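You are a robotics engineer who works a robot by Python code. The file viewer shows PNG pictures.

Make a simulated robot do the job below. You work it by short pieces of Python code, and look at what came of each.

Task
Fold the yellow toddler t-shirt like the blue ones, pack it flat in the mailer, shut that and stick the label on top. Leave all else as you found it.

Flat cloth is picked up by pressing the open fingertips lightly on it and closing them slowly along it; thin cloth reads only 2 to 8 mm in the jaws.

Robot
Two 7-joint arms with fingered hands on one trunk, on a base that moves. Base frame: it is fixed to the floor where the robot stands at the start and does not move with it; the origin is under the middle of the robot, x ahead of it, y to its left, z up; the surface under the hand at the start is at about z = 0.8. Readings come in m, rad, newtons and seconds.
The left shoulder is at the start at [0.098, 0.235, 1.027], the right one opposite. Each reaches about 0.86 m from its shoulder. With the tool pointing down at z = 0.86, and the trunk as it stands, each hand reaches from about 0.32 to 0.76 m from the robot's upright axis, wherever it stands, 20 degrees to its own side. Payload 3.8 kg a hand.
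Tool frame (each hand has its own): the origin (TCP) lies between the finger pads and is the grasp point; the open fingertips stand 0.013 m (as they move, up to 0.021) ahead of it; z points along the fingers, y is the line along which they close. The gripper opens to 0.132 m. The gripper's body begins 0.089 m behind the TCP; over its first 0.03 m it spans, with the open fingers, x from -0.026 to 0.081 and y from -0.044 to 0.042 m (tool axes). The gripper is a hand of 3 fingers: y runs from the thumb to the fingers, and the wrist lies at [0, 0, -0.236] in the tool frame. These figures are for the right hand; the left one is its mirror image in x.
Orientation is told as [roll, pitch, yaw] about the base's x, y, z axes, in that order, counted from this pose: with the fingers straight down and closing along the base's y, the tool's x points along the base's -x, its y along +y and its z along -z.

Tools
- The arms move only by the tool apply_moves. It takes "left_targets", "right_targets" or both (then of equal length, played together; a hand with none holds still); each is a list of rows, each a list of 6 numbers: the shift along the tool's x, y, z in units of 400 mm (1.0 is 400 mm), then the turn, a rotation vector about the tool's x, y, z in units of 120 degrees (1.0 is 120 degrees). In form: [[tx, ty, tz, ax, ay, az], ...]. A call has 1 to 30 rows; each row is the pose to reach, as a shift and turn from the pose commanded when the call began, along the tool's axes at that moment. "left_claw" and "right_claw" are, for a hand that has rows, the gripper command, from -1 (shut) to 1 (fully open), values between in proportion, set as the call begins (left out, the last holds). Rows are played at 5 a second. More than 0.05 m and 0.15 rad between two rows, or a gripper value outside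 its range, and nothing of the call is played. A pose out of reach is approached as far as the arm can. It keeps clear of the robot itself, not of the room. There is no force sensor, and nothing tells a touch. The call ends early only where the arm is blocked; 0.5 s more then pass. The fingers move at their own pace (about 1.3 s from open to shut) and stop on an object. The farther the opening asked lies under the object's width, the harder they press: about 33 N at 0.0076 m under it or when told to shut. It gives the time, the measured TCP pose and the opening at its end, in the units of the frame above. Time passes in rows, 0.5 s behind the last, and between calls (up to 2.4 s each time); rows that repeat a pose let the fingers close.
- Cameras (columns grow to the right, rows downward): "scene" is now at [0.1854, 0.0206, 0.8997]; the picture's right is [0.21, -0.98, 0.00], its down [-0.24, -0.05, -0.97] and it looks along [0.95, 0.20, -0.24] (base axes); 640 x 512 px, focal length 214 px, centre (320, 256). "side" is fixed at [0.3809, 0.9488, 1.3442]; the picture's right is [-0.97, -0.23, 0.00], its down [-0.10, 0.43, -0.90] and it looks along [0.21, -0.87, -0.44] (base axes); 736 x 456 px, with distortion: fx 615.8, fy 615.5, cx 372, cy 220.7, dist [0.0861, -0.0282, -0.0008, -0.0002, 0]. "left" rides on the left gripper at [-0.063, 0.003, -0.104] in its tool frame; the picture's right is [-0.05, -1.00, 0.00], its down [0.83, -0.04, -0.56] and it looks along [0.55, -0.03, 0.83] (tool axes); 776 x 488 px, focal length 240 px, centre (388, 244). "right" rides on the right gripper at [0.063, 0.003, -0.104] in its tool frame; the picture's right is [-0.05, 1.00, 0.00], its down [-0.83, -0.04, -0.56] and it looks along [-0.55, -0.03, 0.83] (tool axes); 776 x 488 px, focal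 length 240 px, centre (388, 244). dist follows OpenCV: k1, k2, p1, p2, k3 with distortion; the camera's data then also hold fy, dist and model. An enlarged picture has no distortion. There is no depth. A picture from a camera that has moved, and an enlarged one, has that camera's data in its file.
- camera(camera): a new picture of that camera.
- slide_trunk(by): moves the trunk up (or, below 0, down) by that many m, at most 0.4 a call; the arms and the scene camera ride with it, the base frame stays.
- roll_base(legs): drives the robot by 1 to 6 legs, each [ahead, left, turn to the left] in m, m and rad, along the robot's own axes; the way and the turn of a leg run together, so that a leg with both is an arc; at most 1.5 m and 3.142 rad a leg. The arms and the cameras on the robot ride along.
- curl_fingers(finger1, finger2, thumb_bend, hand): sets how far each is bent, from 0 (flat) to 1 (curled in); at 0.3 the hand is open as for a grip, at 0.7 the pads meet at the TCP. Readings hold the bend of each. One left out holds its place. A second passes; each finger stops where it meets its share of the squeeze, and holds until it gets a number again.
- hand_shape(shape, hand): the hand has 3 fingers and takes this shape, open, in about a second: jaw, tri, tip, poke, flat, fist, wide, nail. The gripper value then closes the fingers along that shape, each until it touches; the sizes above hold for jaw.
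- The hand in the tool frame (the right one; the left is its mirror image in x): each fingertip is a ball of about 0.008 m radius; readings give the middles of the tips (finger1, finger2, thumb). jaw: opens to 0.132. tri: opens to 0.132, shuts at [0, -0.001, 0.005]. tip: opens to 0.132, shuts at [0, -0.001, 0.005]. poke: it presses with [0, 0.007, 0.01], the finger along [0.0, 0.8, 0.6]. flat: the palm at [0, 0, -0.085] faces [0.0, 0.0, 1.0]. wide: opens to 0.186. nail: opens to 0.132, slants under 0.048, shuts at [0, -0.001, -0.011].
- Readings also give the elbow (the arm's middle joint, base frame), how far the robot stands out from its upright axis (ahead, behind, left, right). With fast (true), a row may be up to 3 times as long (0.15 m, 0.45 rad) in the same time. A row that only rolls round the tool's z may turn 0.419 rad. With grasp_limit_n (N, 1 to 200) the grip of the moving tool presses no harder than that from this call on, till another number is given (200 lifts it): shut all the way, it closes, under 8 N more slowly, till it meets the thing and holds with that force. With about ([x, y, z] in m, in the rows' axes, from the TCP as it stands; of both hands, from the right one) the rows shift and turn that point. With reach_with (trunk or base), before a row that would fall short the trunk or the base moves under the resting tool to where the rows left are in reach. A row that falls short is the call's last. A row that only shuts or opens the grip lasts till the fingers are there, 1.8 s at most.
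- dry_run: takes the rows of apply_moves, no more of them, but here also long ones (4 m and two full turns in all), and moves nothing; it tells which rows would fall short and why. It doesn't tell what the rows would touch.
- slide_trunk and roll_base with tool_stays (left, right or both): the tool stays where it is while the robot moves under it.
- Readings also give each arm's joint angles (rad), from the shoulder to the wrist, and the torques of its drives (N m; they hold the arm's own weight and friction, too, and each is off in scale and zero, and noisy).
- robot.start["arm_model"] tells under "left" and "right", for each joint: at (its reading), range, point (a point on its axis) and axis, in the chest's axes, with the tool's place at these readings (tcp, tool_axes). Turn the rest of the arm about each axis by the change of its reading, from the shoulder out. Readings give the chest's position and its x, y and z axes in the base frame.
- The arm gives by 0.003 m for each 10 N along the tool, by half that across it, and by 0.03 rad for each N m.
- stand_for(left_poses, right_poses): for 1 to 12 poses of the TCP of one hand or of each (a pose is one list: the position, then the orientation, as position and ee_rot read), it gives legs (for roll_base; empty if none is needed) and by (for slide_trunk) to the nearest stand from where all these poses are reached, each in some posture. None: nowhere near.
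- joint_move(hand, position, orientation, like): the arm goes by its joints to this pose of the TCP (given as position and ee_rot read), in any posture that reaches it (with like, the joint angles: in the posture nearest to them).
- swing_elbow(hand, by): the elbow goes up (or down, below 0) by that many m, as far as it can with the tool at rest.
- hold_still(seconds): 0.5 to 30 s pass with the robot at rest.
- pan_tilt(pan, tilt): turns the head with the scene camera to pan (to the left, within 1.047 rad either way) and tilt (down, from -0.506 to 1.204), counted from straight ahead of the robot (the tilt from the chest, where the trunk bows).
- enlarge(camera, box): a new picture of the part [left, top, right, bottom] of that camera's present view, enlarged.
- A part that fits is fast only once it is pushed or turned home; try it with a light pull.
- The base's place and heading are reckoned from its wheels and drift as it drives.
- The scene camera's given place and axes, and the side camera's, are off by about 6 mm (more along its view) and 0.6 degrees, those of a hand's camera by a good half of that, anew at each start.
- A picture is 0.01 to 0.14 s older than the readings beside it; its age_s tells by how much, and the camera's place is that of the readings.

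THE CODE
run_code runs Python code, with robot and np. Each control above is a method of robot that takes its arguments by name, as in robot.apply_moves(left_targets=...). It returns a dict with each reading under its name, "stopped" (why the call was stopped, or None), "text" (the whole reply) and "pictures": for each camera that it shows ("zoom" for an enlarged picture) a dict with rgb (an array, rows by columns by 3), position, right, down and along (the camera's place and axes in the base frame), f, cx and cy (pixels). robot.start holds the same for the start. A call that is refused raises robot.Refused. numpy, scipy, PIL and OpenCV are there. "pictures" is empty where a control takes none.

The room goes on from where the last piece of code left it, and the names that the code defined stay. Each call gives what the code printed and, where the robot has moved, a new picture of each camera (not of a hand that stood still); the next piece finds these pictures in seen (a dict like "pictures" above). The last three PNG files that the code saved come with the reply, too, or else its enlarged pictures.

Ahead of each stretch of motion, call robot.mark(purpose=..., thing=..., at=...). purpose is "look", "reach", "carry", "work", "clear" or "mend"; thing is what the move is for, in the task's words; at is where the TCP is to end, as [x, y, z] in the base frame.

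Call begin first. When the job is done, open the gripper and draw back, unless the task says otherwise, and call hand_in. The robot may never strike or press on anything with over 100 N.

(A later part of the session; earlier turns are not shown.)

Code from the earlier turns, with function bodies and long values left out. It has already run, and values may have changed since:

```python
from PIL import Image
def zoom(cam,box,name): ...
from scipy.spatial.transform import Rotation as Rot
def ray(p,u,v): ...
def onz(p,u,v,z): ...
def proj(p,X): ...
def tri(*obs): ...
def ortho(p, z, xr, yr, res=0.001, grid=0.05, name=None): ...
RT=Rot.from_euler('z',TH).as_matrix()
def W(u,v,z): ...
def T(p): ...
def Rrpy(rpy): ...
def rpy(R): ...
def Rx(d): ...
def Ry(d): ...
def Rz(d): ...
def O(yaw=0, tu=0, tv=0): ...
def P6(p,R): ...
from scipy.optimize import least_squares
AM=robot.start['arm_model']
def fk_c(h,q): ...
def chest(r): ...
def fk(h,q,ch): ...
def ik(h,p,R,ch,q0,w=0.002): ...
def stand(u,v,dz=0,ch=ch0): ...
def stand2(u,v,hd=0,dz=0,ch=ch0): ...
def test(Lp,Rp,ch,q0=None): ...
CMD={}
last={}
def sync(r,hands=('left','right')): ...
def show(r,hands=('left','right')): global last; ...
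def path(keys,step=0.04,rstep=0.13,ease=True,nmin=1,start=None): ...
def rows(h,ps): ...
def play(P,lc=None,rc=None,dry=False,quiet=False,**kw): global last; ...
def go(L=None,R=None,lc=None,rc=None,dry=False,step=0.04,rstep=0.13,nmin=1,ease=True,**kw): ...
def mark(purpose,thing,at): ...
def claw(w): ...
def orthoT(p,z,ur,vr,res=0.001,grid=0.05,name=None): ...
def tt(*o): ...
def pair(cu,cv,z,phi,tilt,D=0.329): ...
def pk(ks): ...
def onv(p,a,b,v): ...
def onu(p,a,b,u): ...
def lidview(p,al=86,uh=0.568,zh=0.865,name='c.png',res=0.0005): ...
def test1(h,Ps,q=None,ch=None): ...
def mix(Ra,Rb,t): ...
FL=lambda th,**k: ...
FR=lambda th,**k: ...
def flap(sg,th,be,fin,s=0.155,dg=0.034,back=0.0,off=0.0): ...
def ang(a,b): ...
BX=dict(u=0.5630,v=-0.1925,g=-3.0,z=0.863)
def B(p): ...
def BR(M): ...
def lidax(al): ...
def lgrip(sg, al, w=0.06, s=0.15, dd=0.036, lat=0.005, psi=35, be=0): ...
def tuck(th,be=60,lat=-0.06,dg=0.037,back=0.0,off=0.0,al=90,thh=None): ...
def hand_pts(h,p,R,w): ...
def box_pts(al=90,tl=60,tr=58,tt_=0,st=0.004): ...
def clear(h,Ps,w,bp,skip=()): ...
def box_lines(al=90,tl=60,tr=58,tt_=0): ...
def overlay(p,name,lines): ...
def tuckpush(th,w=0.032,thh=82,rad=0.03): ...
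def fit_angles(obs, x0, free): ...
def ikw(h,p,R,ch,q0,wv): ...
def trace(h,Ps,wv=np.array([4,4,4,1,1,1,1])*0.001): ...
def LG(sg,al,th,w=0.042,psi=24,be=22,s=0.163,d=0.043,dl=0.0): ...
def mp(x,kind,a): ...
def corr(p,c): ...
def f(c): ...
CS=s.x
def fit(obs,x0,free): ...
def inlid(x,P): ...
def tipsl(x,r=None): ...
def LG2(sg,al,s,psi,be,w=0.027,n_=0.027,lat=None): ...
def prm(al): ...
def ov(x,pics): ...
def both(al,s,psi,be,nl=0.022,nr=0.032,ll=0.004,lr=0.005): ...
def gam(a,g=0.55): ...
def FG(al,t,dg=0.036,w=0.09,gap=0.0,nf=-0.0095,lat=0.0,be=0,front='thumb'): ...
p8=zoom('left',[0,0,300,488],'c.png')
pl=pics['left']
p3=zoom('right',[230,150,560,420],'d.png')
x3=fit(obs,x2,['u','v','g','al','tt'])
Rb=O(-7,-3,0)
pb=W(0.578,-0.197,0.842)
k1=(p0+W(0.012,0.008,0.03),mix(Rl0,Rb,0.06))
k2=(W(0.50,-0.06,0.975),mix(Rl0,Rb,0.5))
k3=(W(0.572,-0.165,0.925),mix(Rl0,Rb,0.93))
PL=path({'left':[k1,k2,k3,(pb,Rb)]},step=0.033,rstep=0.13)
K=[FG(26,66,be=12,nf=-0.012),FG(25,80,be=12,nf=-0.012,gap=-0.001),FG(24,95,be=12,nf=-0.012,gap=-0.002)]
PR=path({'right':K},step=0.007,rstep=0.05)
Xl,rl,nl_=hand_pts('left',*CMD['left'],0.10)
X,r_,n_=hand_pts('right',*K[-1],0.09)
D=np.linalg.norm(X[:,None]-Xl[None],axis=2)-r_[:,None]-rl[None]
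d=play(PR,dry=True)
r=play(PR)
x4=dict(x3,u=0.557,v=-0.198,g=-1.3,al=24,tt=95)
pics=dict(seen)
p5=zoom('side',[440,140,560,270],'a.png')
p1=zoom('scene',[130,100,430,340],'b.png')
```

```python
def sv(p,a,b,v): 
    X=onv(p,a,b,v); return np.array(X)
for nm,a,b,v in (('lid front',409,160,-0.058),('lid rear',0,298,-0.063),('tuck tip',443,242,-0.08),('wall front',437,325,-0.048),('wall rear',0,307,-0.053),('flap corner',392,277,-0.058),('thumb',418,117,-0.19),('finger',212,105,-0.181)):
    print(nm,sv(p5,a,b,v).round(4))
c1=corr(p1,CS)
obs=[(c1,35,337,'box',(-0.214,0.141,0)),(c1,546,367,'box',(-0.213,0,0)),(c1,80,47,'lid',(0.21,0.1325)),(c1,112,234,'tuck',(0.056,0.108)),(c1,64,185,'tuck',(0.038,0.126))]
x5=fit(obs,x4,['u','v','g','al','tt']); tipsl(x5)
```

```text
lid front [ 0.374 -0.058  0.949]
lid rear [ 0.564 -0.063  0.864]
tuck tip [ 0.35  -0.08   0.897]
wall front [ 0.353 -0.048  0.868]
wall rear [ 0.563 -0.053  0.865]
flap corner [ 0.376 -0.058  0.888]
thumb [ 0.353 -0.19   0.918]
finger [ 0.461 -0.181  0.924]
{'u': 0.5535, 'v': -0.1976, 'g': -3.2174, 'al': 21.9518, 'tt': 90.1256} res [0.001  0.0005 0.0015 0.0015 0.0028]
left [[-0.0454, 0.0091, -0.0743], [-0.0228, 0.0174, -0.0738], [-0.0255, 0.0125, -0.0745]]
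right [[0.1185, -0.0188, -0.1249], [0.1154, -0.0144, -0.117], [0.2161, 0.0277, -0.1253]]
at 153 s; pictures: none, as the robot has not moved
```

```python
BX.update(u=0.557,v=-0.198,g=-1.5)
K=[FG(21,104,be=12,nf=-0.012,gap=-0.003,dg=0.034),FG(16.5,110,be=12,nf=-0.012,gap=-0.004,dg=0.033)]
for k in K: print(T(k[0]).round(4))
PR=path({'right':K},step=0.006,rstep=0.05); print(len(PR['right']))
d=play(PR,dry=True)
assert 'every row is in reach' in d['text']
mark('work','mailer tuck flap',K[-1][0])
r=play(PR)
p5=zoom('side',[440,160,560,270],'a.png'); p1=zoom('scene',[130,130,430,370],'b.png')
```

```text
[ 0.4027 -0.195   0.9148]
[ 0.4039 -0.195   0.9021]
5
5 rows: every row is in reach
right fingertips at the last pose, as now bent (base frame): [[0.478, -0.119, 0.907], [0.481, -0.142, 0.902], [0.373, -0.143, 0.89]]
t 154.0 stopped None base [0.0665, -0.1916, 0.132] chest [0.1167, -0.1884, 1.0265]
right uvz [ 0.4025 -0.1953  0.9031] err [-0.0014 -0.0003  0.001 ] rerr [-0.003 -0.    -0.001] w 0.0903 bend [0.43, 0.42, 0.43]
   tips tool [[0.0115, 0.0531, 0.0053], [-0.0122, 0.0533, 0.0056], [0.0005, -0.0555, 0.0041]] 
   tips uvz [[0.4558, -0.1844, 0.9082], [0.4561, -0.2076, 0.9032], [0.3483, -0.1926, 0.891]] 
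   q [2.265, 0.908, -1.211, 2.272, 1.696, -1.424, 1.911] tau [10.44, 4.59, 3.53, -1.16, -1.3, -0.51, -0.11] elbow [ 0.43 -0.53  1.12]
at 154 s; pictures: scene, right, side, a.png, b.png
```

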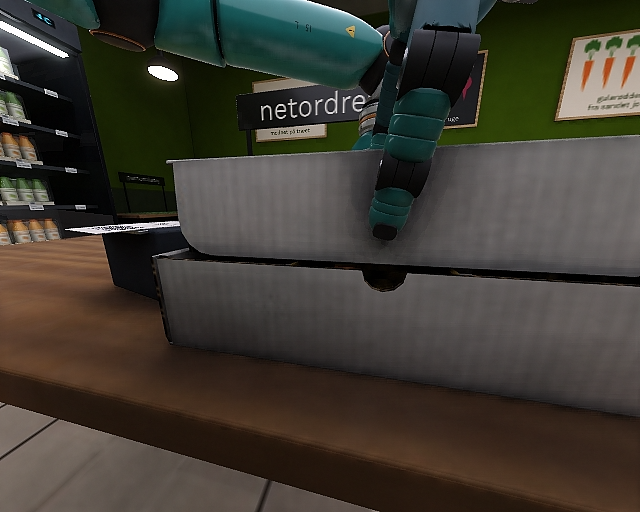

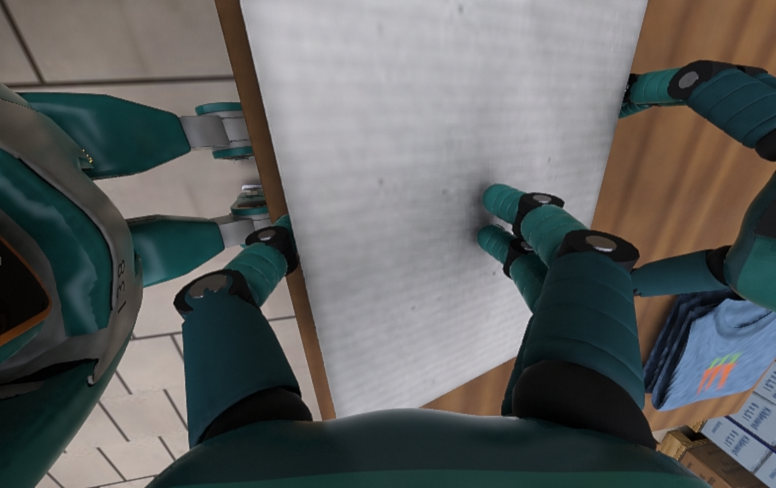

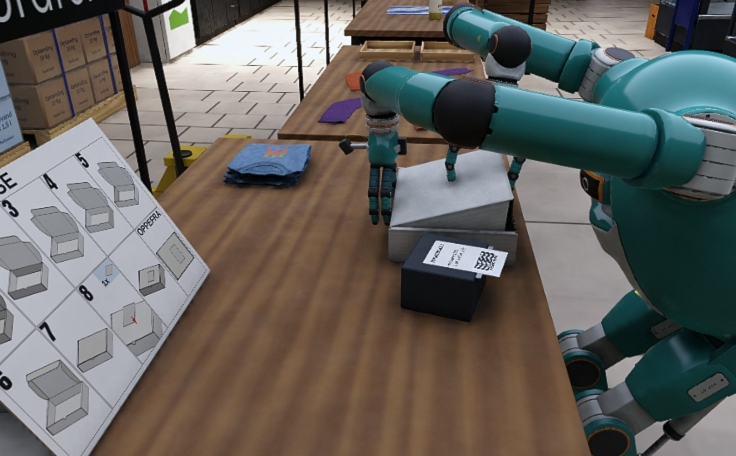

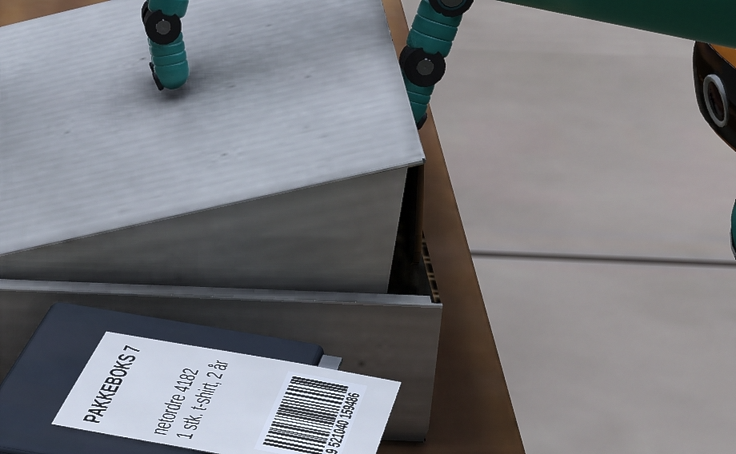

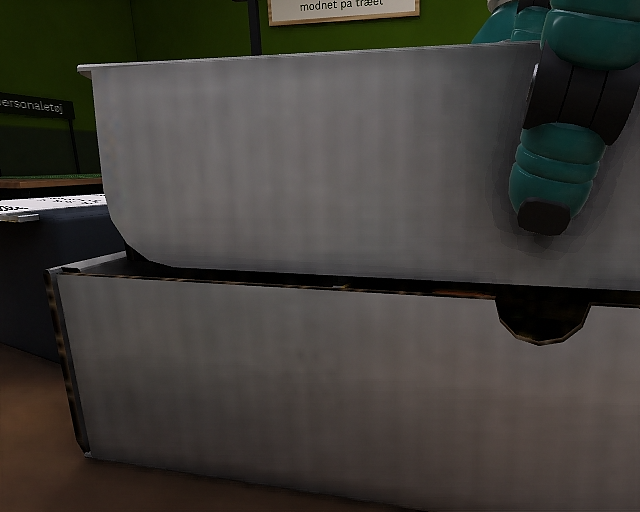

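```python
A=FG(11,104,be=10,nf=-0.011,gap=-0.003,dg=0.032)
def TOP(xf,zf,w,lat=0.0,be=0,tilt=0):
    t=np.radians(tilt); y=np.array([np.cos(t),0,np.sin(t)]); z=np.array([np.sin(t),0,-np.cos(t)]); b=np.radians(be); z=np.cos(b)*z+np.sin(b)*np.array([0,1.,0]); x=np.cross(y,z)
    return B(np.array([xf,lat,zf-0.863])-y*(w/2+0.008)-0.005*z),BR(np.stack([x,y,z],1))
Bq=[TOP(-0.092,0.8805,0.115,be=6,tilt=5),TOP(-0.094,0.8700,0.115,be=2,tilt=-1)]
print(T(A[0]).round(4),[T(b[0]).round(4) for b in Bq])
for p,R,w in ((*A,0.09),(*Bq[0],0.115),(*Bq[1],0.115)):
    print([T(p+R@np.array([0,s*(w/2+0.008),0.005])).round(4).tolist() for s in(1,-1)])
PA=path({'right':[A]},step=0.006,rstep=0.05); PB=path({'right':Bq},step=0.005,rstep=0.06,start={'right':A})
d=play({'right':PA['right']+PB['right']},dry=True)
assert 'every row is in reach' in d['text']
mark('work','mailer lid',Bq[-1][0])
r=play(PA)
p5=zoom('side',[440,160,560,270],'a.png')
r=play(PB,rc=claw(0.115))
p5=zoom('side',[375,160,555,275],'b.png')
```

```text
[ 0.3965 -0.1947  0.8878] [array([ 0.3994, -0.1944,  0.8797]), array([ 0.3976, -0.194 ,  0.8761])]
[[0.4492, -0.1952, 0.8952], [0.3461, -0.1925, 0.8708]]
[[0.465, -0.1956, 0.8805], [0.3346, -0.1922, 0.8691]]
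[[0.463, -0.1955, 0.87], [0.3321, -0.1921, 0.8723]]
10 rows: every row is in reach
right fingertips at the last pose, as now bent (base frame): [[0.472, -0.12, 0.87], [0.474, -0.143, 0.87], [0.366, -0.143, 0.873]]
t 155.5 stopped None base [0.0666, -0.1916, 0.132] chest [0.1171, -0.1885, 1.0264]
right uvz [ 0.3956 -0.1947  0.8897] err [-0.0009 -0.      0.0019] rerr [-0.001 -0.004 -0.001] w 0.0908 bend [0.43, 0.42, 0.43]
   tips tool [[0.0115, 0.0531, 0.0053], [-0.013, 0.0551, 0.0045], [0.0004, -0.0528, 0.0054]] 
   tips uvz [[0.4483, -0.1839, 0.899], [0.4504, -0.2082, 0.8961], [0.3456, -0.192, 0.8722]] 
   q [2.29, 0.853, -1.258, 2.339, 1.593, -1.456, 2.026] tau [9.89, 4.55, 4.0, -0.56, -0.44, -0.12, -0.09] elbow [ 0.43 -0.51  1.13]
t 157.2 stopped None base [0.0666, -0.1916, 0.132] chest [0.1169, -0.1884, 1.0265]
right uvz [ 0.3978 -0.1935  0.8786] err [0.0002 0.0005 0.0025] rerr [ 0.001 -0.019  0.003] w 0.1153 bend [0.35, 0.34, 0.35]
   tips tool [[0.0119, 0.0661, 0.0046], [-0.0128, 0.0686, 0.0038], [0.0, -0.0678, 0.0031]] 
   tips uvz [[0.4642, -0.183, 0.8746], [0.4661, -0.2077, 0.8745], [0.33, -0.1918, 0.8754]] 
   q [2.255, 0.782, -1.274, 2.107, 1.815, -1.525, 1.854] tau [10.2, 3.71, 2.95, 0.81, 0.17, 0.0, 0.02] elbow [ 0.44 -0.5   1.11]
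at 157 s; pictures: scene, right, side, a.png, b.png
```

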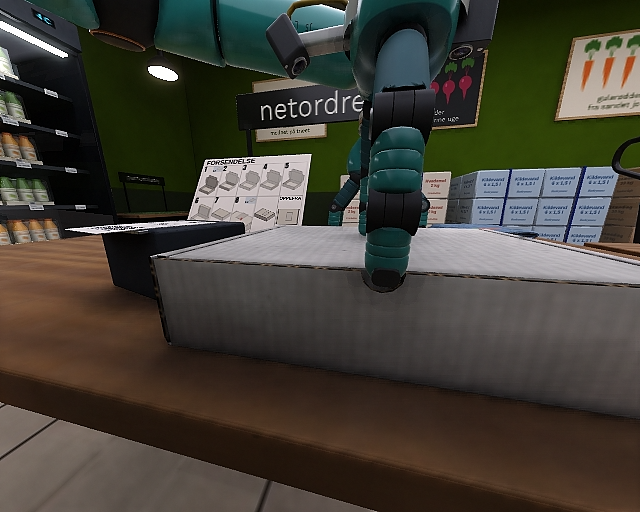

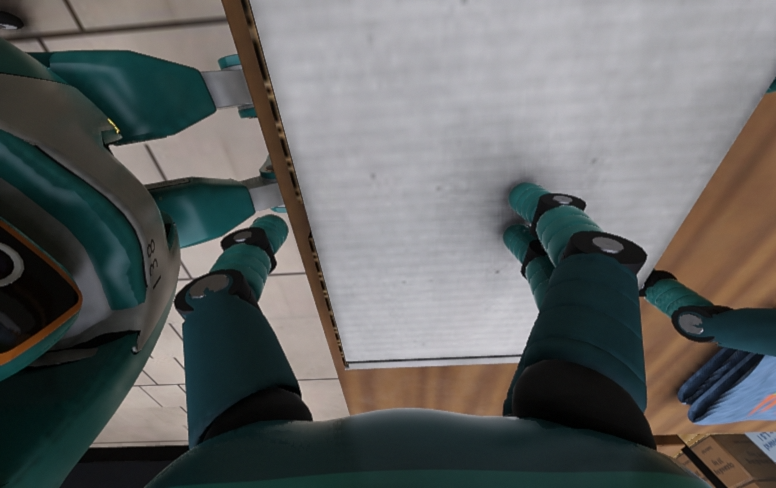

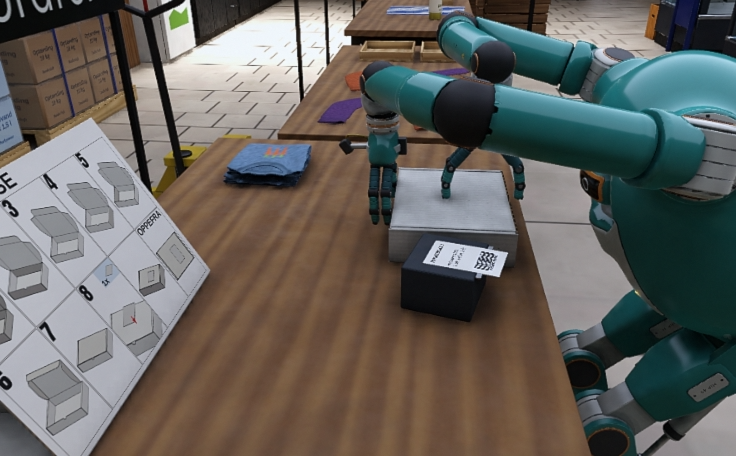

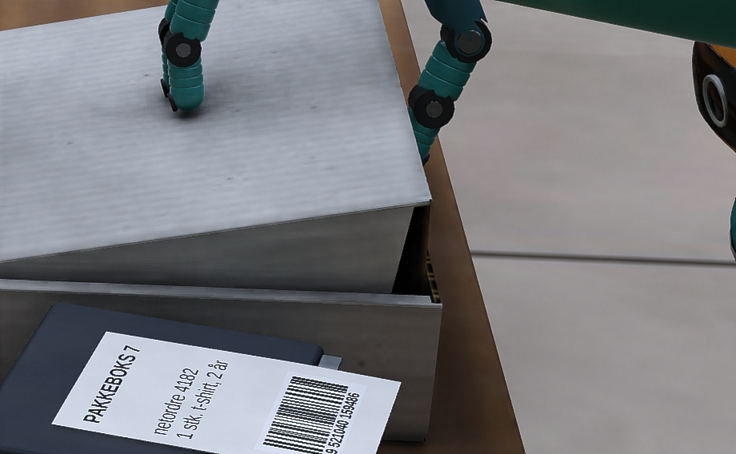

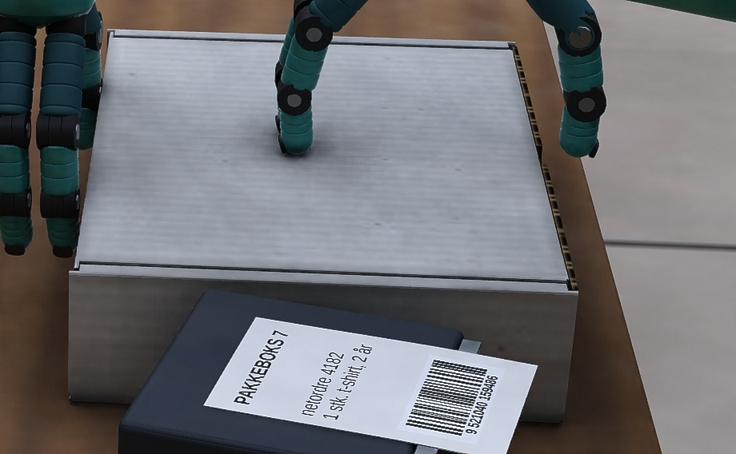

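```python
ps=zoom('side',[60,215,215,385],'a.png')
ps2=zoom('scene',[225,192,315,236],'b.png')
LA=dict(c=np.array([0.3845,0.0735]),g=-15.0,z=0.877)
def PIN(c,g,z,rel,tilt=0,inset=0.012,lat=0.0):
    # c: middle of the label's near edge; g: its heading; tilt: far end down
    M=Rz(g)@Ry(tilt); zt=M@Rz(rel)@np.array([1.,0,0]); y=M@np.array([0,0,1.]); x=np.cross(y,zt)
    tip=np.array([c[0],c[1],z])+M@np.array([inset,lat,0])
    return RT@(tip-0.005*zt),RT@np.stack([x,y,zt],1)
print((Ry(20)@[1,0,0]).round(2))
ch0=chest(last)
for back in (0.18,0.24):
    ch=(ch0[0]-W(back,0,0),ch0[1])
    for rel in (-10,-30):
        print('back',back,'rel',rel)
        a=PIN(LA['c'],LA['g'],LA['z'],rel); pre=(a[0]-0.05*a[1][:,2],a[1]); b=PIN((0.395,-0.196),-2,0.905,rel,20)
        s0=(CMD['left'][0]+W(-back,0.02,0.10),CMD['left'][1])
        mid=(W(0.33,0.0,0.98),mix(s0[1],a[1],0.5))
        test1('left',[s0,mid,pre,a,((a[0]+b[0])/2+[0,0,0.04],mix(a[1],b[1],0.5)),b],ch=ch)
print(AM['left']['range'])
```

```text
[ 0.94  0.   -0.34]
back 0.18 rel -10
left [ 0.4  -0.18  0.94] [ 2.4   0.77 -1.47  1.37 -1.17  1.65 -0.57] 0.0 0.0 elb [0.26 0.08 1.15] wr [ 0.41 -0.18  1.18]
left [ 0.33 -0.    0.98] [ 1.82  1.27 -0.64  2.49 -1.95  1.99 -1.03] 0.012 0.041 elb [0.19 0.26 1.05] wr [ 0.17 -0.03  1.15]
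left [0.35 0.09 0.88] [-0.03  1.01  0.29  2.36 -2.84  0.12 -2.44] 0.0 0.0 elb [-0.14  0.32  0.87] wr [0.13 0.19 0.88]
left [0.39 0.07 0.88] [ 0.19  1.02  0.15  2.29 -2.84  0.22 -2.46] 0.0 0.0 elb [-0.08  0.31  0.84] wr [0.18 0.17 0.88]
left [ 0.4  -0.06  0.93] [ 0.77  0.3   0.05  2.49 -2.84  1.27 -2.98] 0.014 0.035 elb [0.05 0.1  0.71] wr [0.19 0.02 0.97]
left [ 0.4 -0.2  0.9] [ 2.18  0.87 -1.67  2.36 -2.84  1.61 -1.14] 0.0 0.002 elb [0.26 0.12 1.08] wr [ 0.18 -0.15  0.98]
back 0.18 rel -30
left [ 0.4  -0.18  0.94] [ 2.4   0.77 -1.47  1.37 -1.17  1.65 -0.57] 0.0 0.0 elb [0.26 0.08 1.15] wr [ 0.41 -0.18  1.18]
left [ 0.33 -0.    0.98] [ 1.45  1.13 -0.15  2.49 -2.01  1.99 -1.37] 0.017 0.059 elb [0.18 0.26 0.97] wr [0.17 0.02 1.15]
left [0.36 0.11 0.88] [ 0.77  1.96 -1.02  2.06 -1.97 -0.89 -2.9 ] 0.0 0.0 elb [0.01 0.34 1.1 ] wr [0.19 0.28 0.88]
left [0.39 0.07 0.88] [ 0.86  1.84 -0.96  2.05 -1.95 -0.7  -2.93] 0.0 0.0 elb [0.02 0.35 1.07] wr [0.23 0.24 0.88]
left [ 0.4  -0.06  0.93] [ 0.7   1.24 -0.17  2.39 -2.59  0.54 -2.32] 0.0 0.0 elb [0.04 0.32 0.9 ] wr [0.22 0.09 0.96]
left [ 0.4  -0.19  0.9 ] [ 1.07  0.61 -0.45  2.36 -2.84  1.26 -2.38] 0.002 0.015 elb [0.15 0.16 0.79] wr [ 0.22 -0.07  0.98]
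back 0.24 rel -10
left [ 0.34 -0.18  0.94] [ 2.4   0.77 -1.47  1.37 -1.17  1.65 -0.57] 0.0 0.0 elb [0.2  0.08 1.15] wr [ 0.35 -0.18  1.18]
left [ 0.33 -0.    0.98] [ 2.41  1.46 -1.49  2.4  -2.01  1.5  -0.96] 0.0 0.0 elb [0.09 0.27 1.15] wr [ 0.16 -0.02  1.14]
left [0.35 0.09 0.88] [ 2.78  2.37 -2.55  2.29 -2.84  0.02 -2.1 ] 0.054 0.191 elb [-0.15  0.35  1.02] wr [0.11 0.23 0.96]
left [0.39 0.07 0.88] [ 2.83  2.17 -2.55  2.22 -2.84  0.07 -1.94] 0.069 0.27 elb [-0.1   0.35  1.06] wr [0.16 0.22 0.99]
left [ 0.4  -0.06  0.93] [ 0.87  0.35  0.04  2.34 -2.84  1.21 -2.94] 0.002 0.02 elb [0.02 0.11 0.73] wr [0.18 0.02 0.97]
left [ 0.4 -0.2  0.9] [ 2.19  0.9  -1.69  2.17 -2.84  1.4  -1.19] 0.0 0.003 elb [0.2  0.13 1.09] wr [ 0.18 -0.15  0.98]
back 0.24 rel -30
left [ 0.34 -0.18  0.94] [ 2.4   0.77 -1.47  1.37 -1.17  1.65 -0.57] 0.0 0.0 elb [0.2  0.08 1.15] wr [ 0.35 -0.18  1.18]
left [ 0.33 -0.    0.98] [ 2.33  1.63 -1.44  2.44 -2.04  1.25 -1.11] 0.0 0.0 elb [0.05 0.3  1.14] wr [0.15 0.02 1.13]
left [0.36 0.11 0.88] [ 1.63  1.83 -1.78  1.9  -2.05 -0.81 -2.79] 0.0 0.0 elb [-0.02  0.34  1.08] wr [0.19 0.28 0.88]
left [0.39 0.07 0.88] [ 1.67  1.72 -1.74  1.87 -1.96 -0.72 -2.85] 0.0 0.0 elb [0.01 0.33 1.07] wr [0.23 0.24 0.88]
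left [ 0.4  -0.06  0.93] [ 0.98  1.34 -0.45  2.19 -2.67  0.4  -2.15] 0.0 0.0 elb [0.03 0.32 0.94] wr [0.22 0.09 0.96]
left [ 0.4  -0.19  0.9 ] [ 1.31  0.86 -0.69  2.17 -2.82  1.02 -2.09] 0.0 0.0 elb [0.13 0.2  0.87] wr [ 0.21 -0.07  0.97]
[[-1.15192, 2.96706], [-0.40143, 2.56563], [-2.56563, 2.56563], [0.03491, 2.51327], [-2.86234, 2.86234], [-2.00713, 2.00713], [-3.00197, 3.00197]]
at 157 s; pictures: a.png, b.png
```

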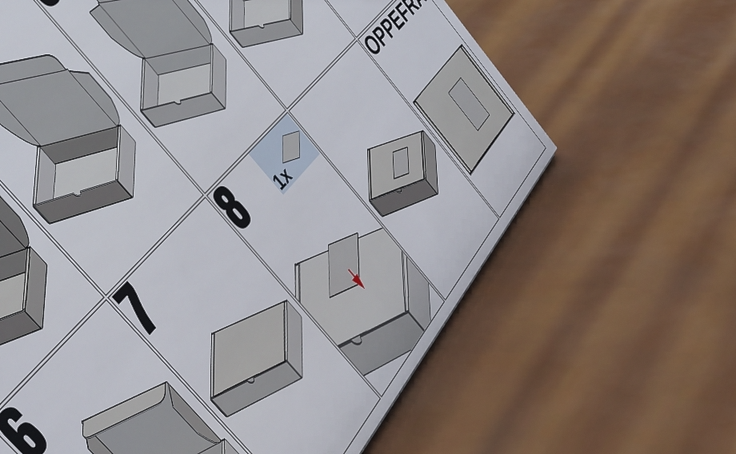

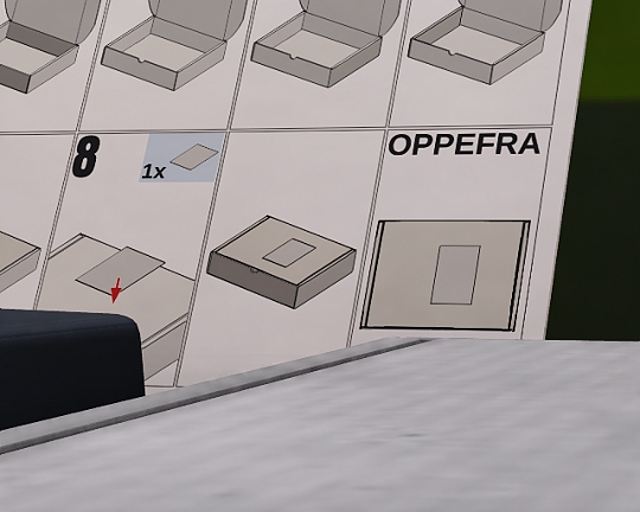

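```python
def ikm(h,p,R,ch,q0):
    rg=np.array(AM[h]['range']); lo=rg[:,0]+0.01;hi=rg[:,1]-0.01
    q0=np.clip(q0,lo+1e-3,hi-1e-3)
    def f(q):
        a,B_,_=fk(h,q,ch); m=np.minimum(q-lo,hi-q)
        return np.r_[a-p,0.25*Rot.from_matrix(B_@R.T).as_rotvec(),0.002*(q-q0),0.002*np.maximum(0.5-m,0)]
    s=least_squares(f,q0,bounds=(lo,hi),max_nfev=40); e=f(s.x)
    return s.x,np.linalg.norm(e[:6]),np.minimum(s.x-lo,hi-s.x)
FL=np.diag([-1,-1,1.])
import time; t0=time.time()
for back,right in ((0.22,0.0),(0.22,0.08),(0.28,0.0),(0.28,0.08)):
    ch=(ch0[0]-W(back,right,0),ch0[1])
    for rel in (-20,-35):
      for flip in (0,1):
        F=FL if flip else np.eye(3)
        a=PIN(LA['c'],LA['g'],LA['z'],rel); b=PIN((0.395,-0.196),-2,0.905,rel,20); a=(a[0],a[1]@F); b=(b[0],b[1]@F)
        pre=(a[0]-0.05*a[1][:,2],a[1])
        s0=(CMD['left'][0]+W(-back,0.03-right,0.08),CMD['left'][1])
        mid=(W(0.35,0.03,0.96),mix(s0[1],a[1],0.55))
        P=path({'left':[mid,pre,a,((a[0]+b[0])/2+[0,0,0.04],mix(a[1],b[1],0.5)),b]},step=0.06,rstep=0.2,start={'left':s0})['left']
        q=np.array(last['left_joint angles']); E=[];M=[];Q=[q]
        for p,R in [s0]+P:
            q,e,m=ikm('left',p,R,ch,q); E.append(e);M.append(m);Q.append(q)
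        M=np.array(M); Q=np.array(Q)
        print(back,right,rel,flip,'err %.3f'%max(E),'marg',M.min(0).round(2),'travel %.1f'%np.abs(np.diff(Q,axis=0)).sum(),'rot %.0f'%np.degrees(Rot.from_matrix(a[1]@s0[1].T).magnitude()),q.round(1))
print(time.time()-t0)
```

```text
0.22 0.0 -20 0 err 0.033 marg [0.   0.21 0.   0.   0.   0.4  0.  ] travel 27.8 rot 139 [ 1.8  1.  -1.3  2.3 -2.9  1.3 -1.5]
0.22 0.0 -20 1 err 0.000 marg [0.22 0.42 0.   0.14 1.68 0.4  0.  ] travel 23.8 rot 106 [ 1.2  0.5 -0.5  2.2  0.1 -1.4 -2.4]
0.22 0.0 -35 0 err 0.008 marg [0.16 0.31 0.   0.   0.   0.4  0.  ] travel 23.8 rot 149 [ 1.1  0.8 -0.5  2.2 -2.7  1.  -2.3]
0.22 0.0 -35 1 err 0.001 marg [0.57 0.59 0.71 0.26 1.46 0.4  0.  ] travel 18.0 rot 100 [ 1.2  0.8 -0.5  2.2  0.4 -1.  -2.3]
0.22 0.08 -20 0 err 0.002 marg [0.27 0.21 0.   0.03 0.   0.4  0.  ] travel 25.9 rot 139 [ 1.1  0.8 -0.4  2.3 -2.9  1.3 -2.3]
0.22 0.08 -20 1 err 0.005 marg [0.55 0.42 0.1  0.14 1.45 0.4  0.  ] travel 22.1 rot 106 [ 1.   0.8 -0.4  2.3  0.3 -1.3 -2.3]
0.22 0.08 -35 0 err 0.050 marg [0.29 0.33 0.   0.1  0.54 0.4  0.  ] travel 16.7 rot 149 [ 2.7  1.3 -2.6  2.1 -1.1 -0.5 -3. ]
0.22 0.08 -35 1 err 0.051 marg [0.29 0.55 0.   0.38 0.83 0.4  0.  ] travel 14.4 rot 100 [ 2.7  1.3 -2.6  2.1  2.   0.5 -3. ]
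0.28 0.0 -20 0 err 0.008 marg [0.48 0.75 0.85 0.13 0.   0.4  0.49] travel 19.2 rot 139 [ 1.7  0.9 -1.1  2.1 -2.9  1.1 -1.7]
0.28 0.0 -20 1 err 0.000 marg [0.57 0.68 1.05 0.36 1.62 0.4  0.  ] travel 17.9 rot 106 [ 1.2  0.5 -0.5  2.   0.2 -1.2 -2.4]
0.28 0.0 -35 0 err 0.001 marg [0.5  0.68 0.89 0.2  0.   0.4  0.73] travel 18.3 rot 149 [ 1.3  0.9 -0.7  2.  -2.7  0.8 -2.2]
0.28 0.0 -35 1 err 0.000 marg [0.57 0.78 1.05 0.47 1.68 0.4  0.45] travel 13.0 rot 100 [ 1.3  0.9 -0.7  2.   0.5 -0.8 -2.2]
0.28 0.08 -20 0 err 0.011 marg [0.1  0.41 0.   0.22 0.   0.4  0.  ] travel 25.1 rot 139 [ 1.1  0.8 -0.4  2.1 -2.8  1.1 -2.3]
0.28 0.08 -20 1 err 0.000 marg [0.57 0.62 0.79 0.36 1.45 0.4  0.05] travel 18.1 rot 106 [ 1.2  0.8 -0.4  2.1  0.3 -1.1 -2.3]
0.28 0.08 -35 0 err 0.028 marg [0.32 0.52 0.   0.29 0.51 0.4  0.  ] travel 16.9 rot 149 [ 2.6  1.1 -2.6  1.9 -1.  -0.6 -3. ]
0.28 0.08 -35 1 err 0.000 marg [0.57 0.75 1.05 0.47 1.68 0.4  0.56] travel 12.8 rot 100 [ 1.3  1.2 -0.7  2.   0.6 -0.6 -2.1]
27.11361265182495
at 157 s; pictures: none, as the robot has not moved
```

```python
def PINf(*a,**k):
    p,R=PIN(*a,**k); return p,R@FL
def sh(P,d): return (P[0]+d,P[1])
for back,rel in ((0.25,-28),(0.27,-28),(0.25,-35)):
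    d=W(back,0,0)
    a=PINf(LA['c'],LA['g'],LA['z'],rel,inset=0.010); b=PINf((0.397,-0.195),-2,0.913,rel,25,inset=0.010)
    pre=(a[0]-0.045*a[1][:,2],a[1]); hi=(pre[0]+W(-0.02,0,0.10),mix(CMD['left'][1],a[1],0.9))
    p0,Rl0=CMD['left']
    keys=[(p0+W(0.012,0.005,0.06),Rl0),(W(0.60,-0.07,0.975),mix(Rl0,a[1],0.35)),sh(hi,d)]
    P1=path({'left':keys},step=0.09,rstep=0.3)['left']
    k2=[sh(pre,d),sh(a,d),sh((a[0]+W(-0.005,0,0.035),a[1]),d),sh(((a[0]+b[0])/2+[0,0,0.055],mix(a[1],b[1],0.5)),d),sh((b[0]+[0,0,0.02],b[1]),d),sh(b,d),sh((b[0]+W(-0.05,0.02,0.02),b[1]),d)]
    P2=path({'left':k2},step=0.06,rstep=0.2,start={'left':P1[-1]})['left']
    print(back,rel,T(sh(hi,d)[0]).round(3)); play({'left':P1+P2},dry=True)
```

```text
0.25 -28 [0.588 0.105 0.977]
18 rows: every row is in reach
left fingertips at the last pose, as now bent (base frame): [[0.605, -0.084, 0.875], [0.597, -0.106, 0.879], [0.649, -0.089, 0.984]]
0.27 -28 [0.608 0.105 0.977]
18 rows: every row is in reach
left fingertips at the last pose, as now bent (base frame): [[0.625, -0.081, 0.875], [0.617, -0.103, 0.879], [0.669, -0.086, 0.984]]
0.25 -35 [0.592 0.109 0.977]
18 rows: every row is in reach
left fingertips at the last pose, as now bent (base frame): [[0.606, -0.085, 0.874], [0.596, -0.105, 0.88], [0.649, -0.089, 0.984]]
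at 157 s; pictures: scene, side
```

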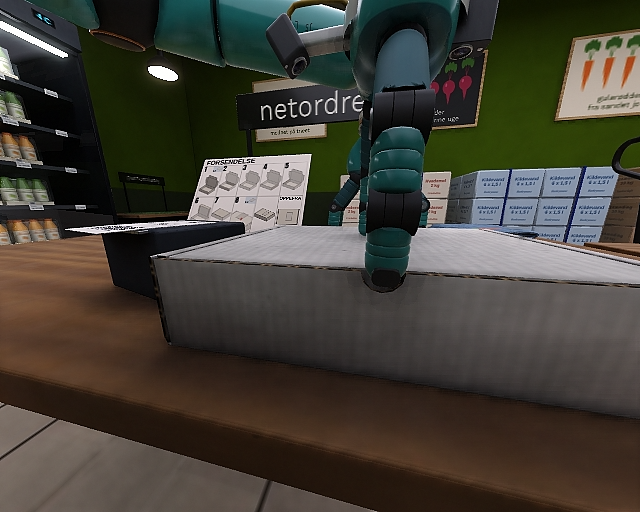

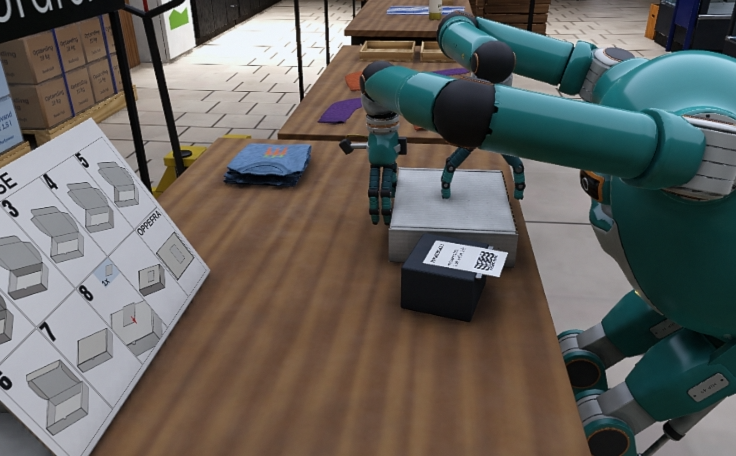

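```python
print([k for k in last.keys()])
print({k:last[k] for k in last if 'stand' in k or 'out' in k})
cur={c:robot.camera(camera=c)['pictures'][c] for c in ('side','left','right')}
cands={'side':cur['side'],'right_now':cur['right'],'p3_right':p3,'p8_left':p8,'pl':pl}
for k,v in robot.start['pictures'].items(): cands['start_'+k]=v
for k,p in cands.items():
    uv,d=proj(p,[W(-0.5,-0.2,0),W(-0.7,-0.2,0),W(-0.6,0.15,0),W(-0.6,-0.55,0)]); print(k,p['rgb'].shape,uv.round(0).tolist(),d.round(2))
Image.fromarray(np.vstack([cur['left']['rgb'],cur['right']['rgb']])).save('a.png')
Image.fromarray(np.vstack([robot.start['pictures']['left']['rgb'],robot.start['pictures']['right']['rgb']])).save('b.png')
Image.fromarray(robot.start['pictures']['side']['rgb']).save('c.png')
```

```text
['stopped', 'text', 'time_s', 'left_position', 'left_ee_rot', 'left_width', 'left_shape', 'left_bend', 'left_fingertips', 'left_joint angles', 'left_joint torques', 'left_elbow', 'right_position', 'right_ee_rot', 'right_width', 'right_shape', 'right_bend', 'right_fingertips', 'right_joint angles', 'right_joint torques', 'right_elbow', "right joints allow a turn about the tool's z of", 'trunk travel left (down, up)', 'robot x, y, heading', 'stands out', 'chest position', 'chest axes', 'head pan, tilt', 'pictures']
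{"right joints allow a turn about the tool's z of": [1.222, -4.887], 'stands out': [0.632, 0.283, 0.338, 0.354]}
side (456, 736, 3) [[859.0, 558.0], [958.0, 569.0], [1038.0, 746.0], [821.0, 444.0]] [1.48 1.46 1.15 1.78]
right_now (488, 776, 3) [[152.0, 138.0], [102.0, 142.0], [52.0, 16.0], [176.0, 222.0]] [0.91 0.92 0.73 1.1 ]
p3_right (488, 776, 3) [[103.0, 77.0], [39.0, 87.0], [11.0, -64.0], [118.0, 199.0]] [1.14 1.17 1.03 1.28]
p8_left (488, 776, 3) [[216.0, 190.0], [225.0, 216.0], [129.0, 234.0], [285.0, 183.0]] [1.12 1.28 0.99 1.41]
pl (488, 776, 3) [[216.0, 190.0], [224.0, 216.0], [129.0, 234.0], [285.0, 183.0]] [1.12 1.28 0.99 1.41]
start_scene (512, 640, 3) [[253.0, -229.0], [277.0, -102.0], [405.0, -171.0], [141.0, -139.0]] [-0.46 -0.65 -0.53 -0.58]
start_right (488, 776, 3) [[261.0, -309.0], [210.0, -530.0], [402.0, -486.0], [96.0, -339.0]] [0.56 0.45 0.47 0.54]
start_left (488, 776, 3) [[472.0, 280.0], [469.0, 302.0], [416.0, 295.0], [527.0, 288.0]] [1.48 1.59 1.55 1.52]
start_side (456, 736, 3) [[859.0, 558.0], [958.0, 569.0], [1038.0, 746.0], [821.0, 444.0]] [1.48 1.46 1.15 1.78]
at 157 s; pictures: a.png, b.png, c.png
```

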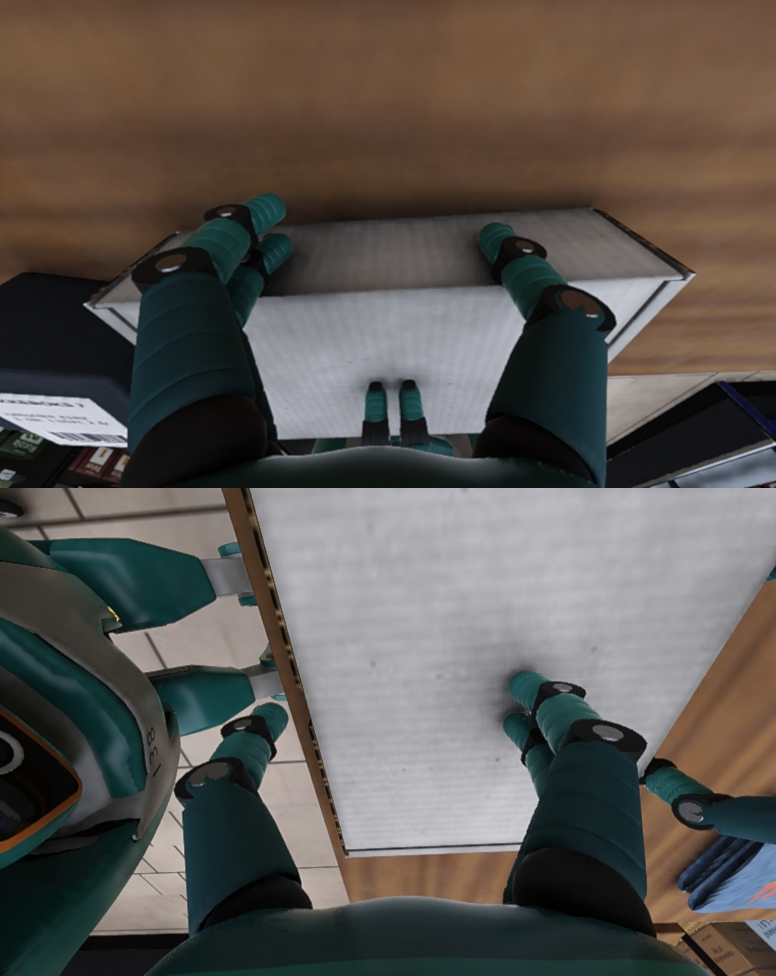

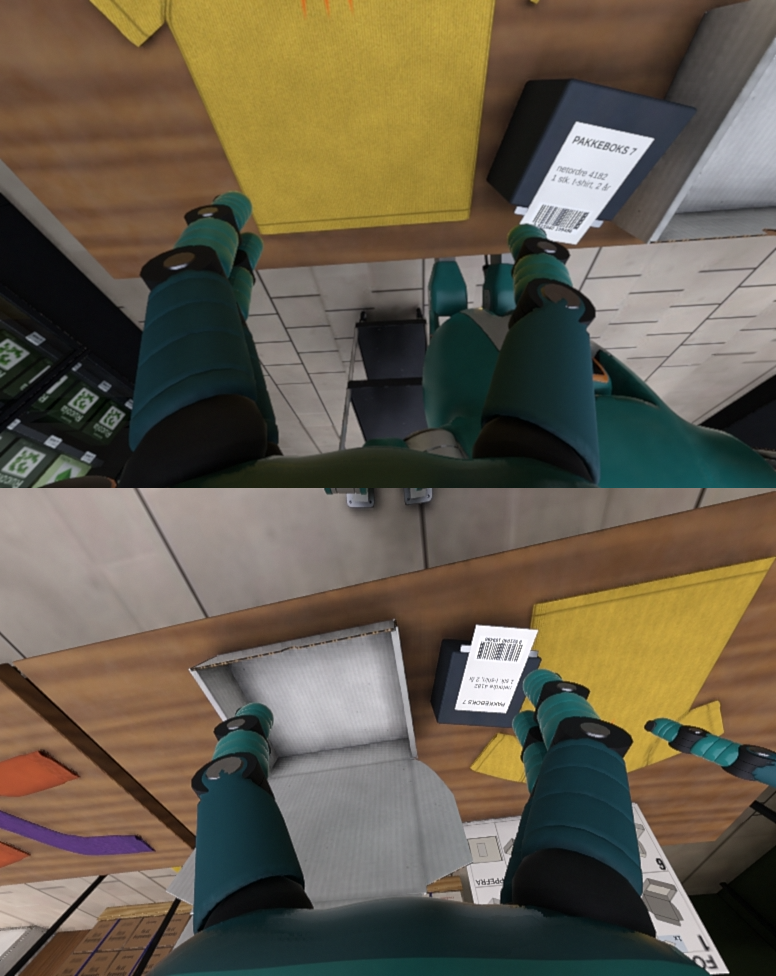

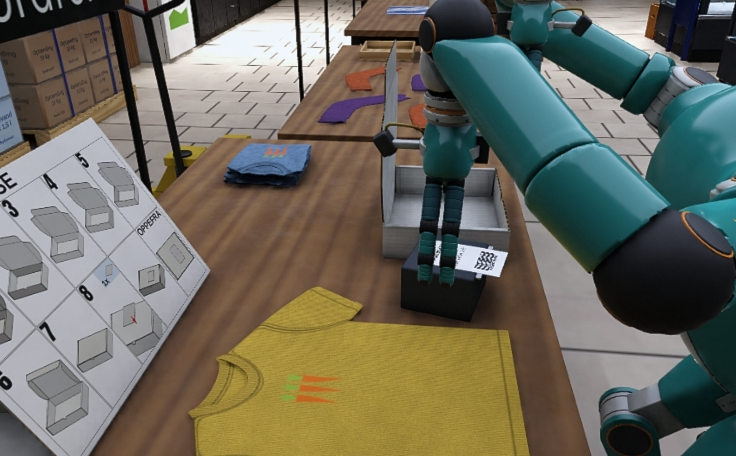

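```python
sl=robot.start['pictures']['left']
print([T(onz(sl,a,b,0.03)).round(2) for a,b in ((362,313),(422,311))], T(onz(cur['right'],8,22,0.02)).round(2))
im=Image.fromarray(gam(sl['rgb'][250:480,300:620],0.7)).resize((960,690),Image.LANCZOS); im.save('a.png')
im=np.ascontiguousarray(gam(p3['rgb'],0.8))
print(last['robot x, y, heading'], last['stands out'])
```

```text
[array([-0.71,  0.51,  0.03]), array([-0.72,  0.11,  0.03])] [-0.72  0.14  0.02]
[0.0666, -0.1916, 0.132] [0.632, 0.283, 0.338, 0.354]
at 157 s; pictures: a.png
```

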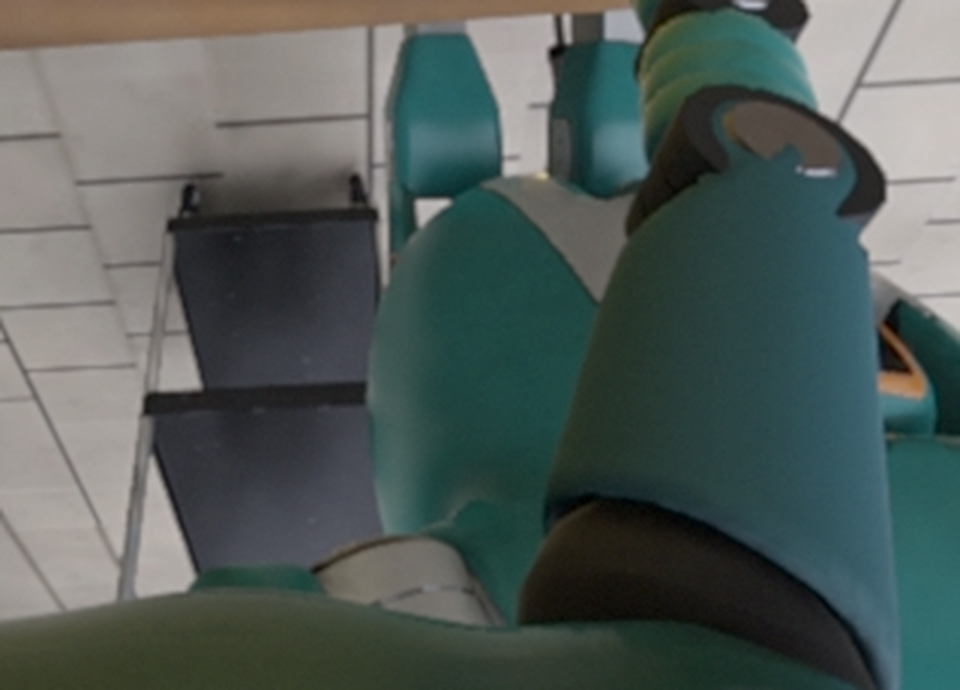

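```python
back,rel=0.25,-28; d=W(back,0,0)
a=PINf(LA['c'],LA['g'],LA['z'],rel,inset=0.010)
pre=(a[0]-0.045*a[1][:,2],a[1]); hi=(pre[0]+W(-0.02,0,0.10),mix(CMD['left'][1],a[1],0.9))
p0,Rl0=CMD['left']; q0,Rr0=CMD['right']
Rpin=O(-90,8,28)
kl=[(p0+W(0.014,0.005,0.055),Rl0),(W(0.60,-0.07,0.975),mix(Rl0,a[1],0.35)),sh(hi,d)]
kr=[(q0+W(0.0,-0.005,0.04),Rr0),(W(0.44,-0.26,0.96),mix(Rr0,Rpin,0.5)),(W(0.52,-0.31,0.97),Rpin)]
P=path({'left':kl,'right':kr},step=0.04,rstep=0.135)
for (pa,Ra),(pb_,Rb_) in zip(P['left'],P['right']):
    X,r_,n_=hand_pts('left',pa,Ra,0.1); Y,r2,n2=hand_pts('right',pb_,Rb_,0.1); print('%.3f'%(np.linalg.norm(X[:,None]-Y[None],axis=2)-r_[:,None]-r2[None]).min(),end=' ')
print(); print('lowest left point at end',(hand_pts('left',*P['left'][-1],0.035)[0][:,2]-hand_pts('left',*P['left'][-1],0.035)[1]).min())
dd=play(P,dry=True)
assert 'every row is in reach' in dd['text']
mark('clear','mailer',P['left'][-1][0])
r=play(P,lc=claw(0.032),rc=claw(0.012))
if not r['stopped']:
    mark('reach','label',hi[0])
    r=robot.roll_base(legs=[[-back,0,0]]); sync(r); show(r)
```

```text
0.081 0.093 0.095 0.090 0.095 0.118 0.146 0.175 0.207 0.238 0.267 0.299 0.331 0.362 0.375 
lowest left point at end 0.9187851909817167
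15 rows: every row is in reach
left fingertips at the last pose, as now bent (base frame): [[0.576, 0.197, 0.921], [0.561, 0.179, 0.919], [0.576, 0.172, 1.036]]
right fingertips at the last pose, as now bent (base frame): [[0.62, -0.214, 0.98], [0.626, -0.235, 0.97], [0.492, -0.243, 0.957]]
t 160.7 stopped None base [0.0666, -0.1916, 0.132] chest [0.1168, -0.187, 1.0252]
left uvz [0.5863 0.1056 0.9775] err [-0.0013  0.0006  0.0005] rerr [-0.006 -0.003  0.002] w 0.0311 bend [0.6, 0.6, 0.61]
   tips tool [[-0.012, 0.0248, 0.0048], [0.0122, 0.024, 0.0047], [0.0003, -0.0255, 0.005]] 
   tips uvz [[0.5971, 0.1138, 0.9531], [0.5792, 0.0975, 0.9524], [0.5907, 0.0981, 1.002]] 
   q [1.803, 2.061, -1.574, 2.025, 0.571, 0.515, -2.155] tau [5.08, 4.3, 6.12, -1.2, 0.38, 0.53, -0.04] elbow [0.16 0.34 1.12]
right uvz [ 0.5202 -0.3084  0.9701] err [0.0002 0.0016 0.0001] rerr [ 0.001  0.004 -0.   ] w 0.0119 bend [0.67, 0.67, 0.66]
   tips tool [[0.0119, 0.0144, 0.0049], [-0.0118, 0.0139, 0.0051], [-0.0002, -0.0157, 0.0043]] 
   tips uvz [[0.5343, -0.2956, 0.9733], [0.5353, -0.3165, 0.962], [0.5051, -0.3066, 0.9641]] 
   q [2.019, 1.379, -0.984, 2.002, 1.97, -1.323, 1.124] tau [10.09, 3.88, 5.56, -0.28, -0.27, 0.57, -0.1] elbow [ 0.35 -0.67  1.09]
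t 162.8 stopped None base [-0.1809, -0.2237, 0.131] chest [-0.1293, -0.2211, 1.0259]
left uvz [0.3411 0.1031 0.9768] err [0. 0. 0.] rerr [0. 0. 0.] w 0.0311 bend [0.6, 0.6, 0.61]
   tips tool [[-0.012, 0.0248, 0.0048], [0.0122, 0.024, 0.0047], [0.0003, -0.0255, 0.005]] 
   tips uvz [[0.352, 0.1112, 0.9523], [0.334, 0.095, 0.9517], [0.3456, 0.0954, 1.0012]] 
   q [1.803, 2.061, -1.573, 2.025, 0.571, 0.515, -2.154] tau [5.41, 3.88, 6.17, -0.82, 0.4, 0.48, 0.0] elbow [-0.09  0.34  1.12]
right uvz [ 0.2704 -0.3109  0.9709] err [0. 0. 0.] rerr [0. 0. 0.] w 0.012 bend [0.67, 0.67, 0.66]
   tips tool [[0.0119, 0.0144, 0.0049], [-0.0118, 0.0139, 0.0051], [-0.0002, -0.0157, 0.0043]] 
   tips uvz [[0.2846, -0.2982, 0.9742], [0.2855, -0.319, 0.9629], [0.2554, -0.3089, 0.9648]] 
   q [2.018, 1.382, -0.983, 2.009, 1.967, -1.318, 1.126] tau [10.8, 4.13, 5.48, -0.21, -0.22, 0.59, -0.07] elbow [ 0.1  -0.67  1.1 ]
at 163 s; pictures: scene, right, left, side
```

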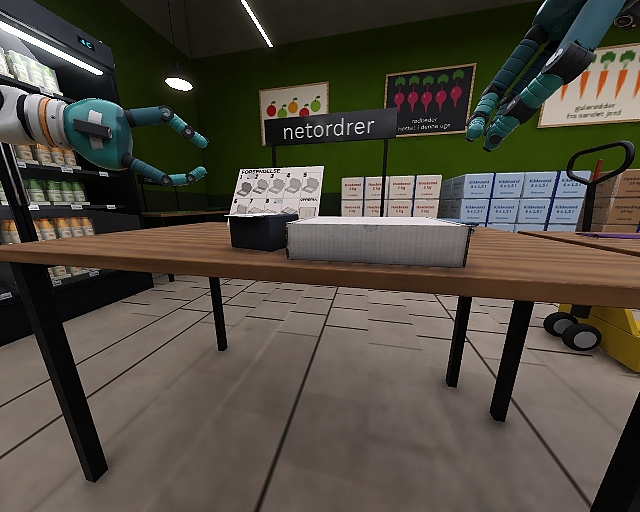

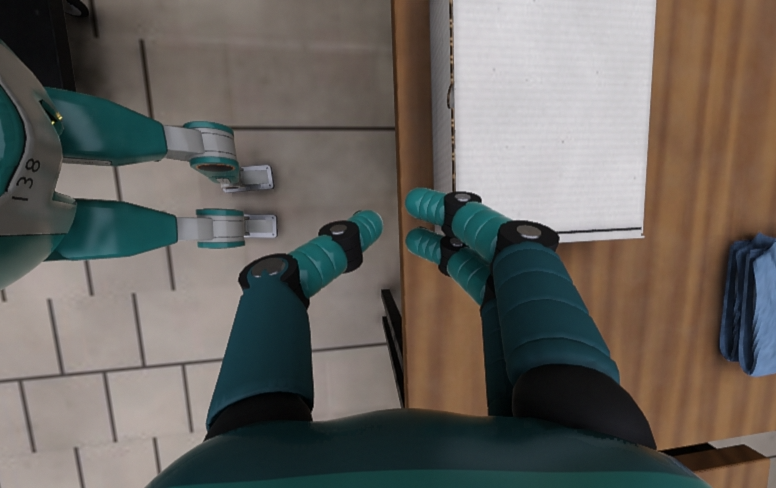

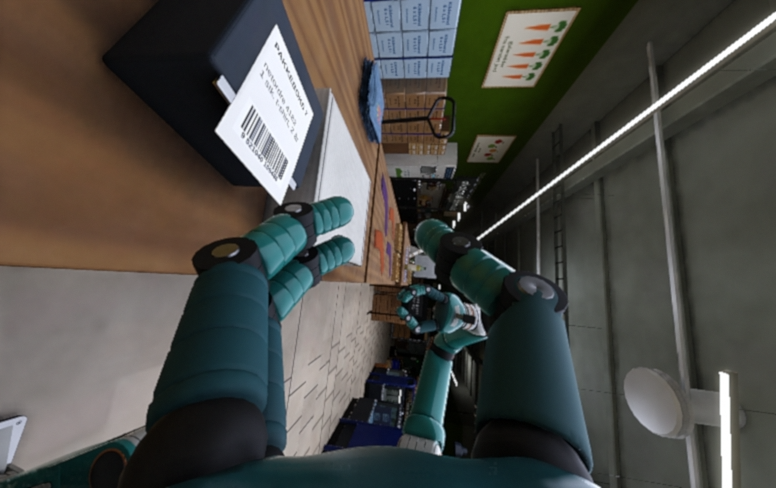

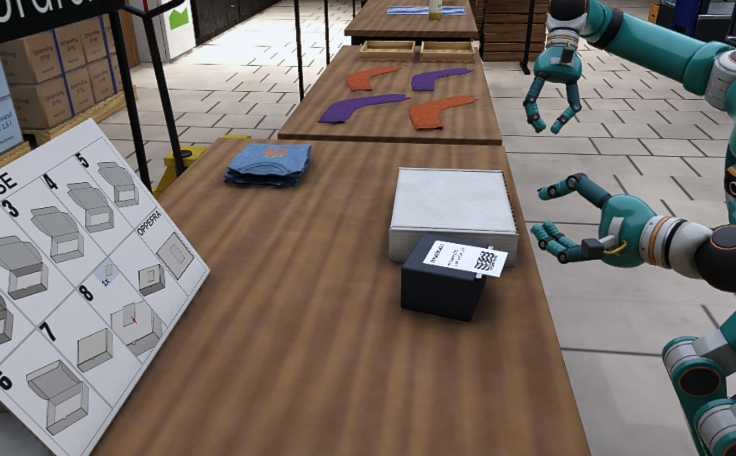

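```python
pics=dict(seen)
zl=zoom('left',[170,10,390,220],'a.png'); zs=zoom('scene',[215,190,335,270],'b.png'); zd=zoom('side',[375,155,555,290],'c.png')
```

```text
at 163 s; pictures: a.png, b.png, c.png
```

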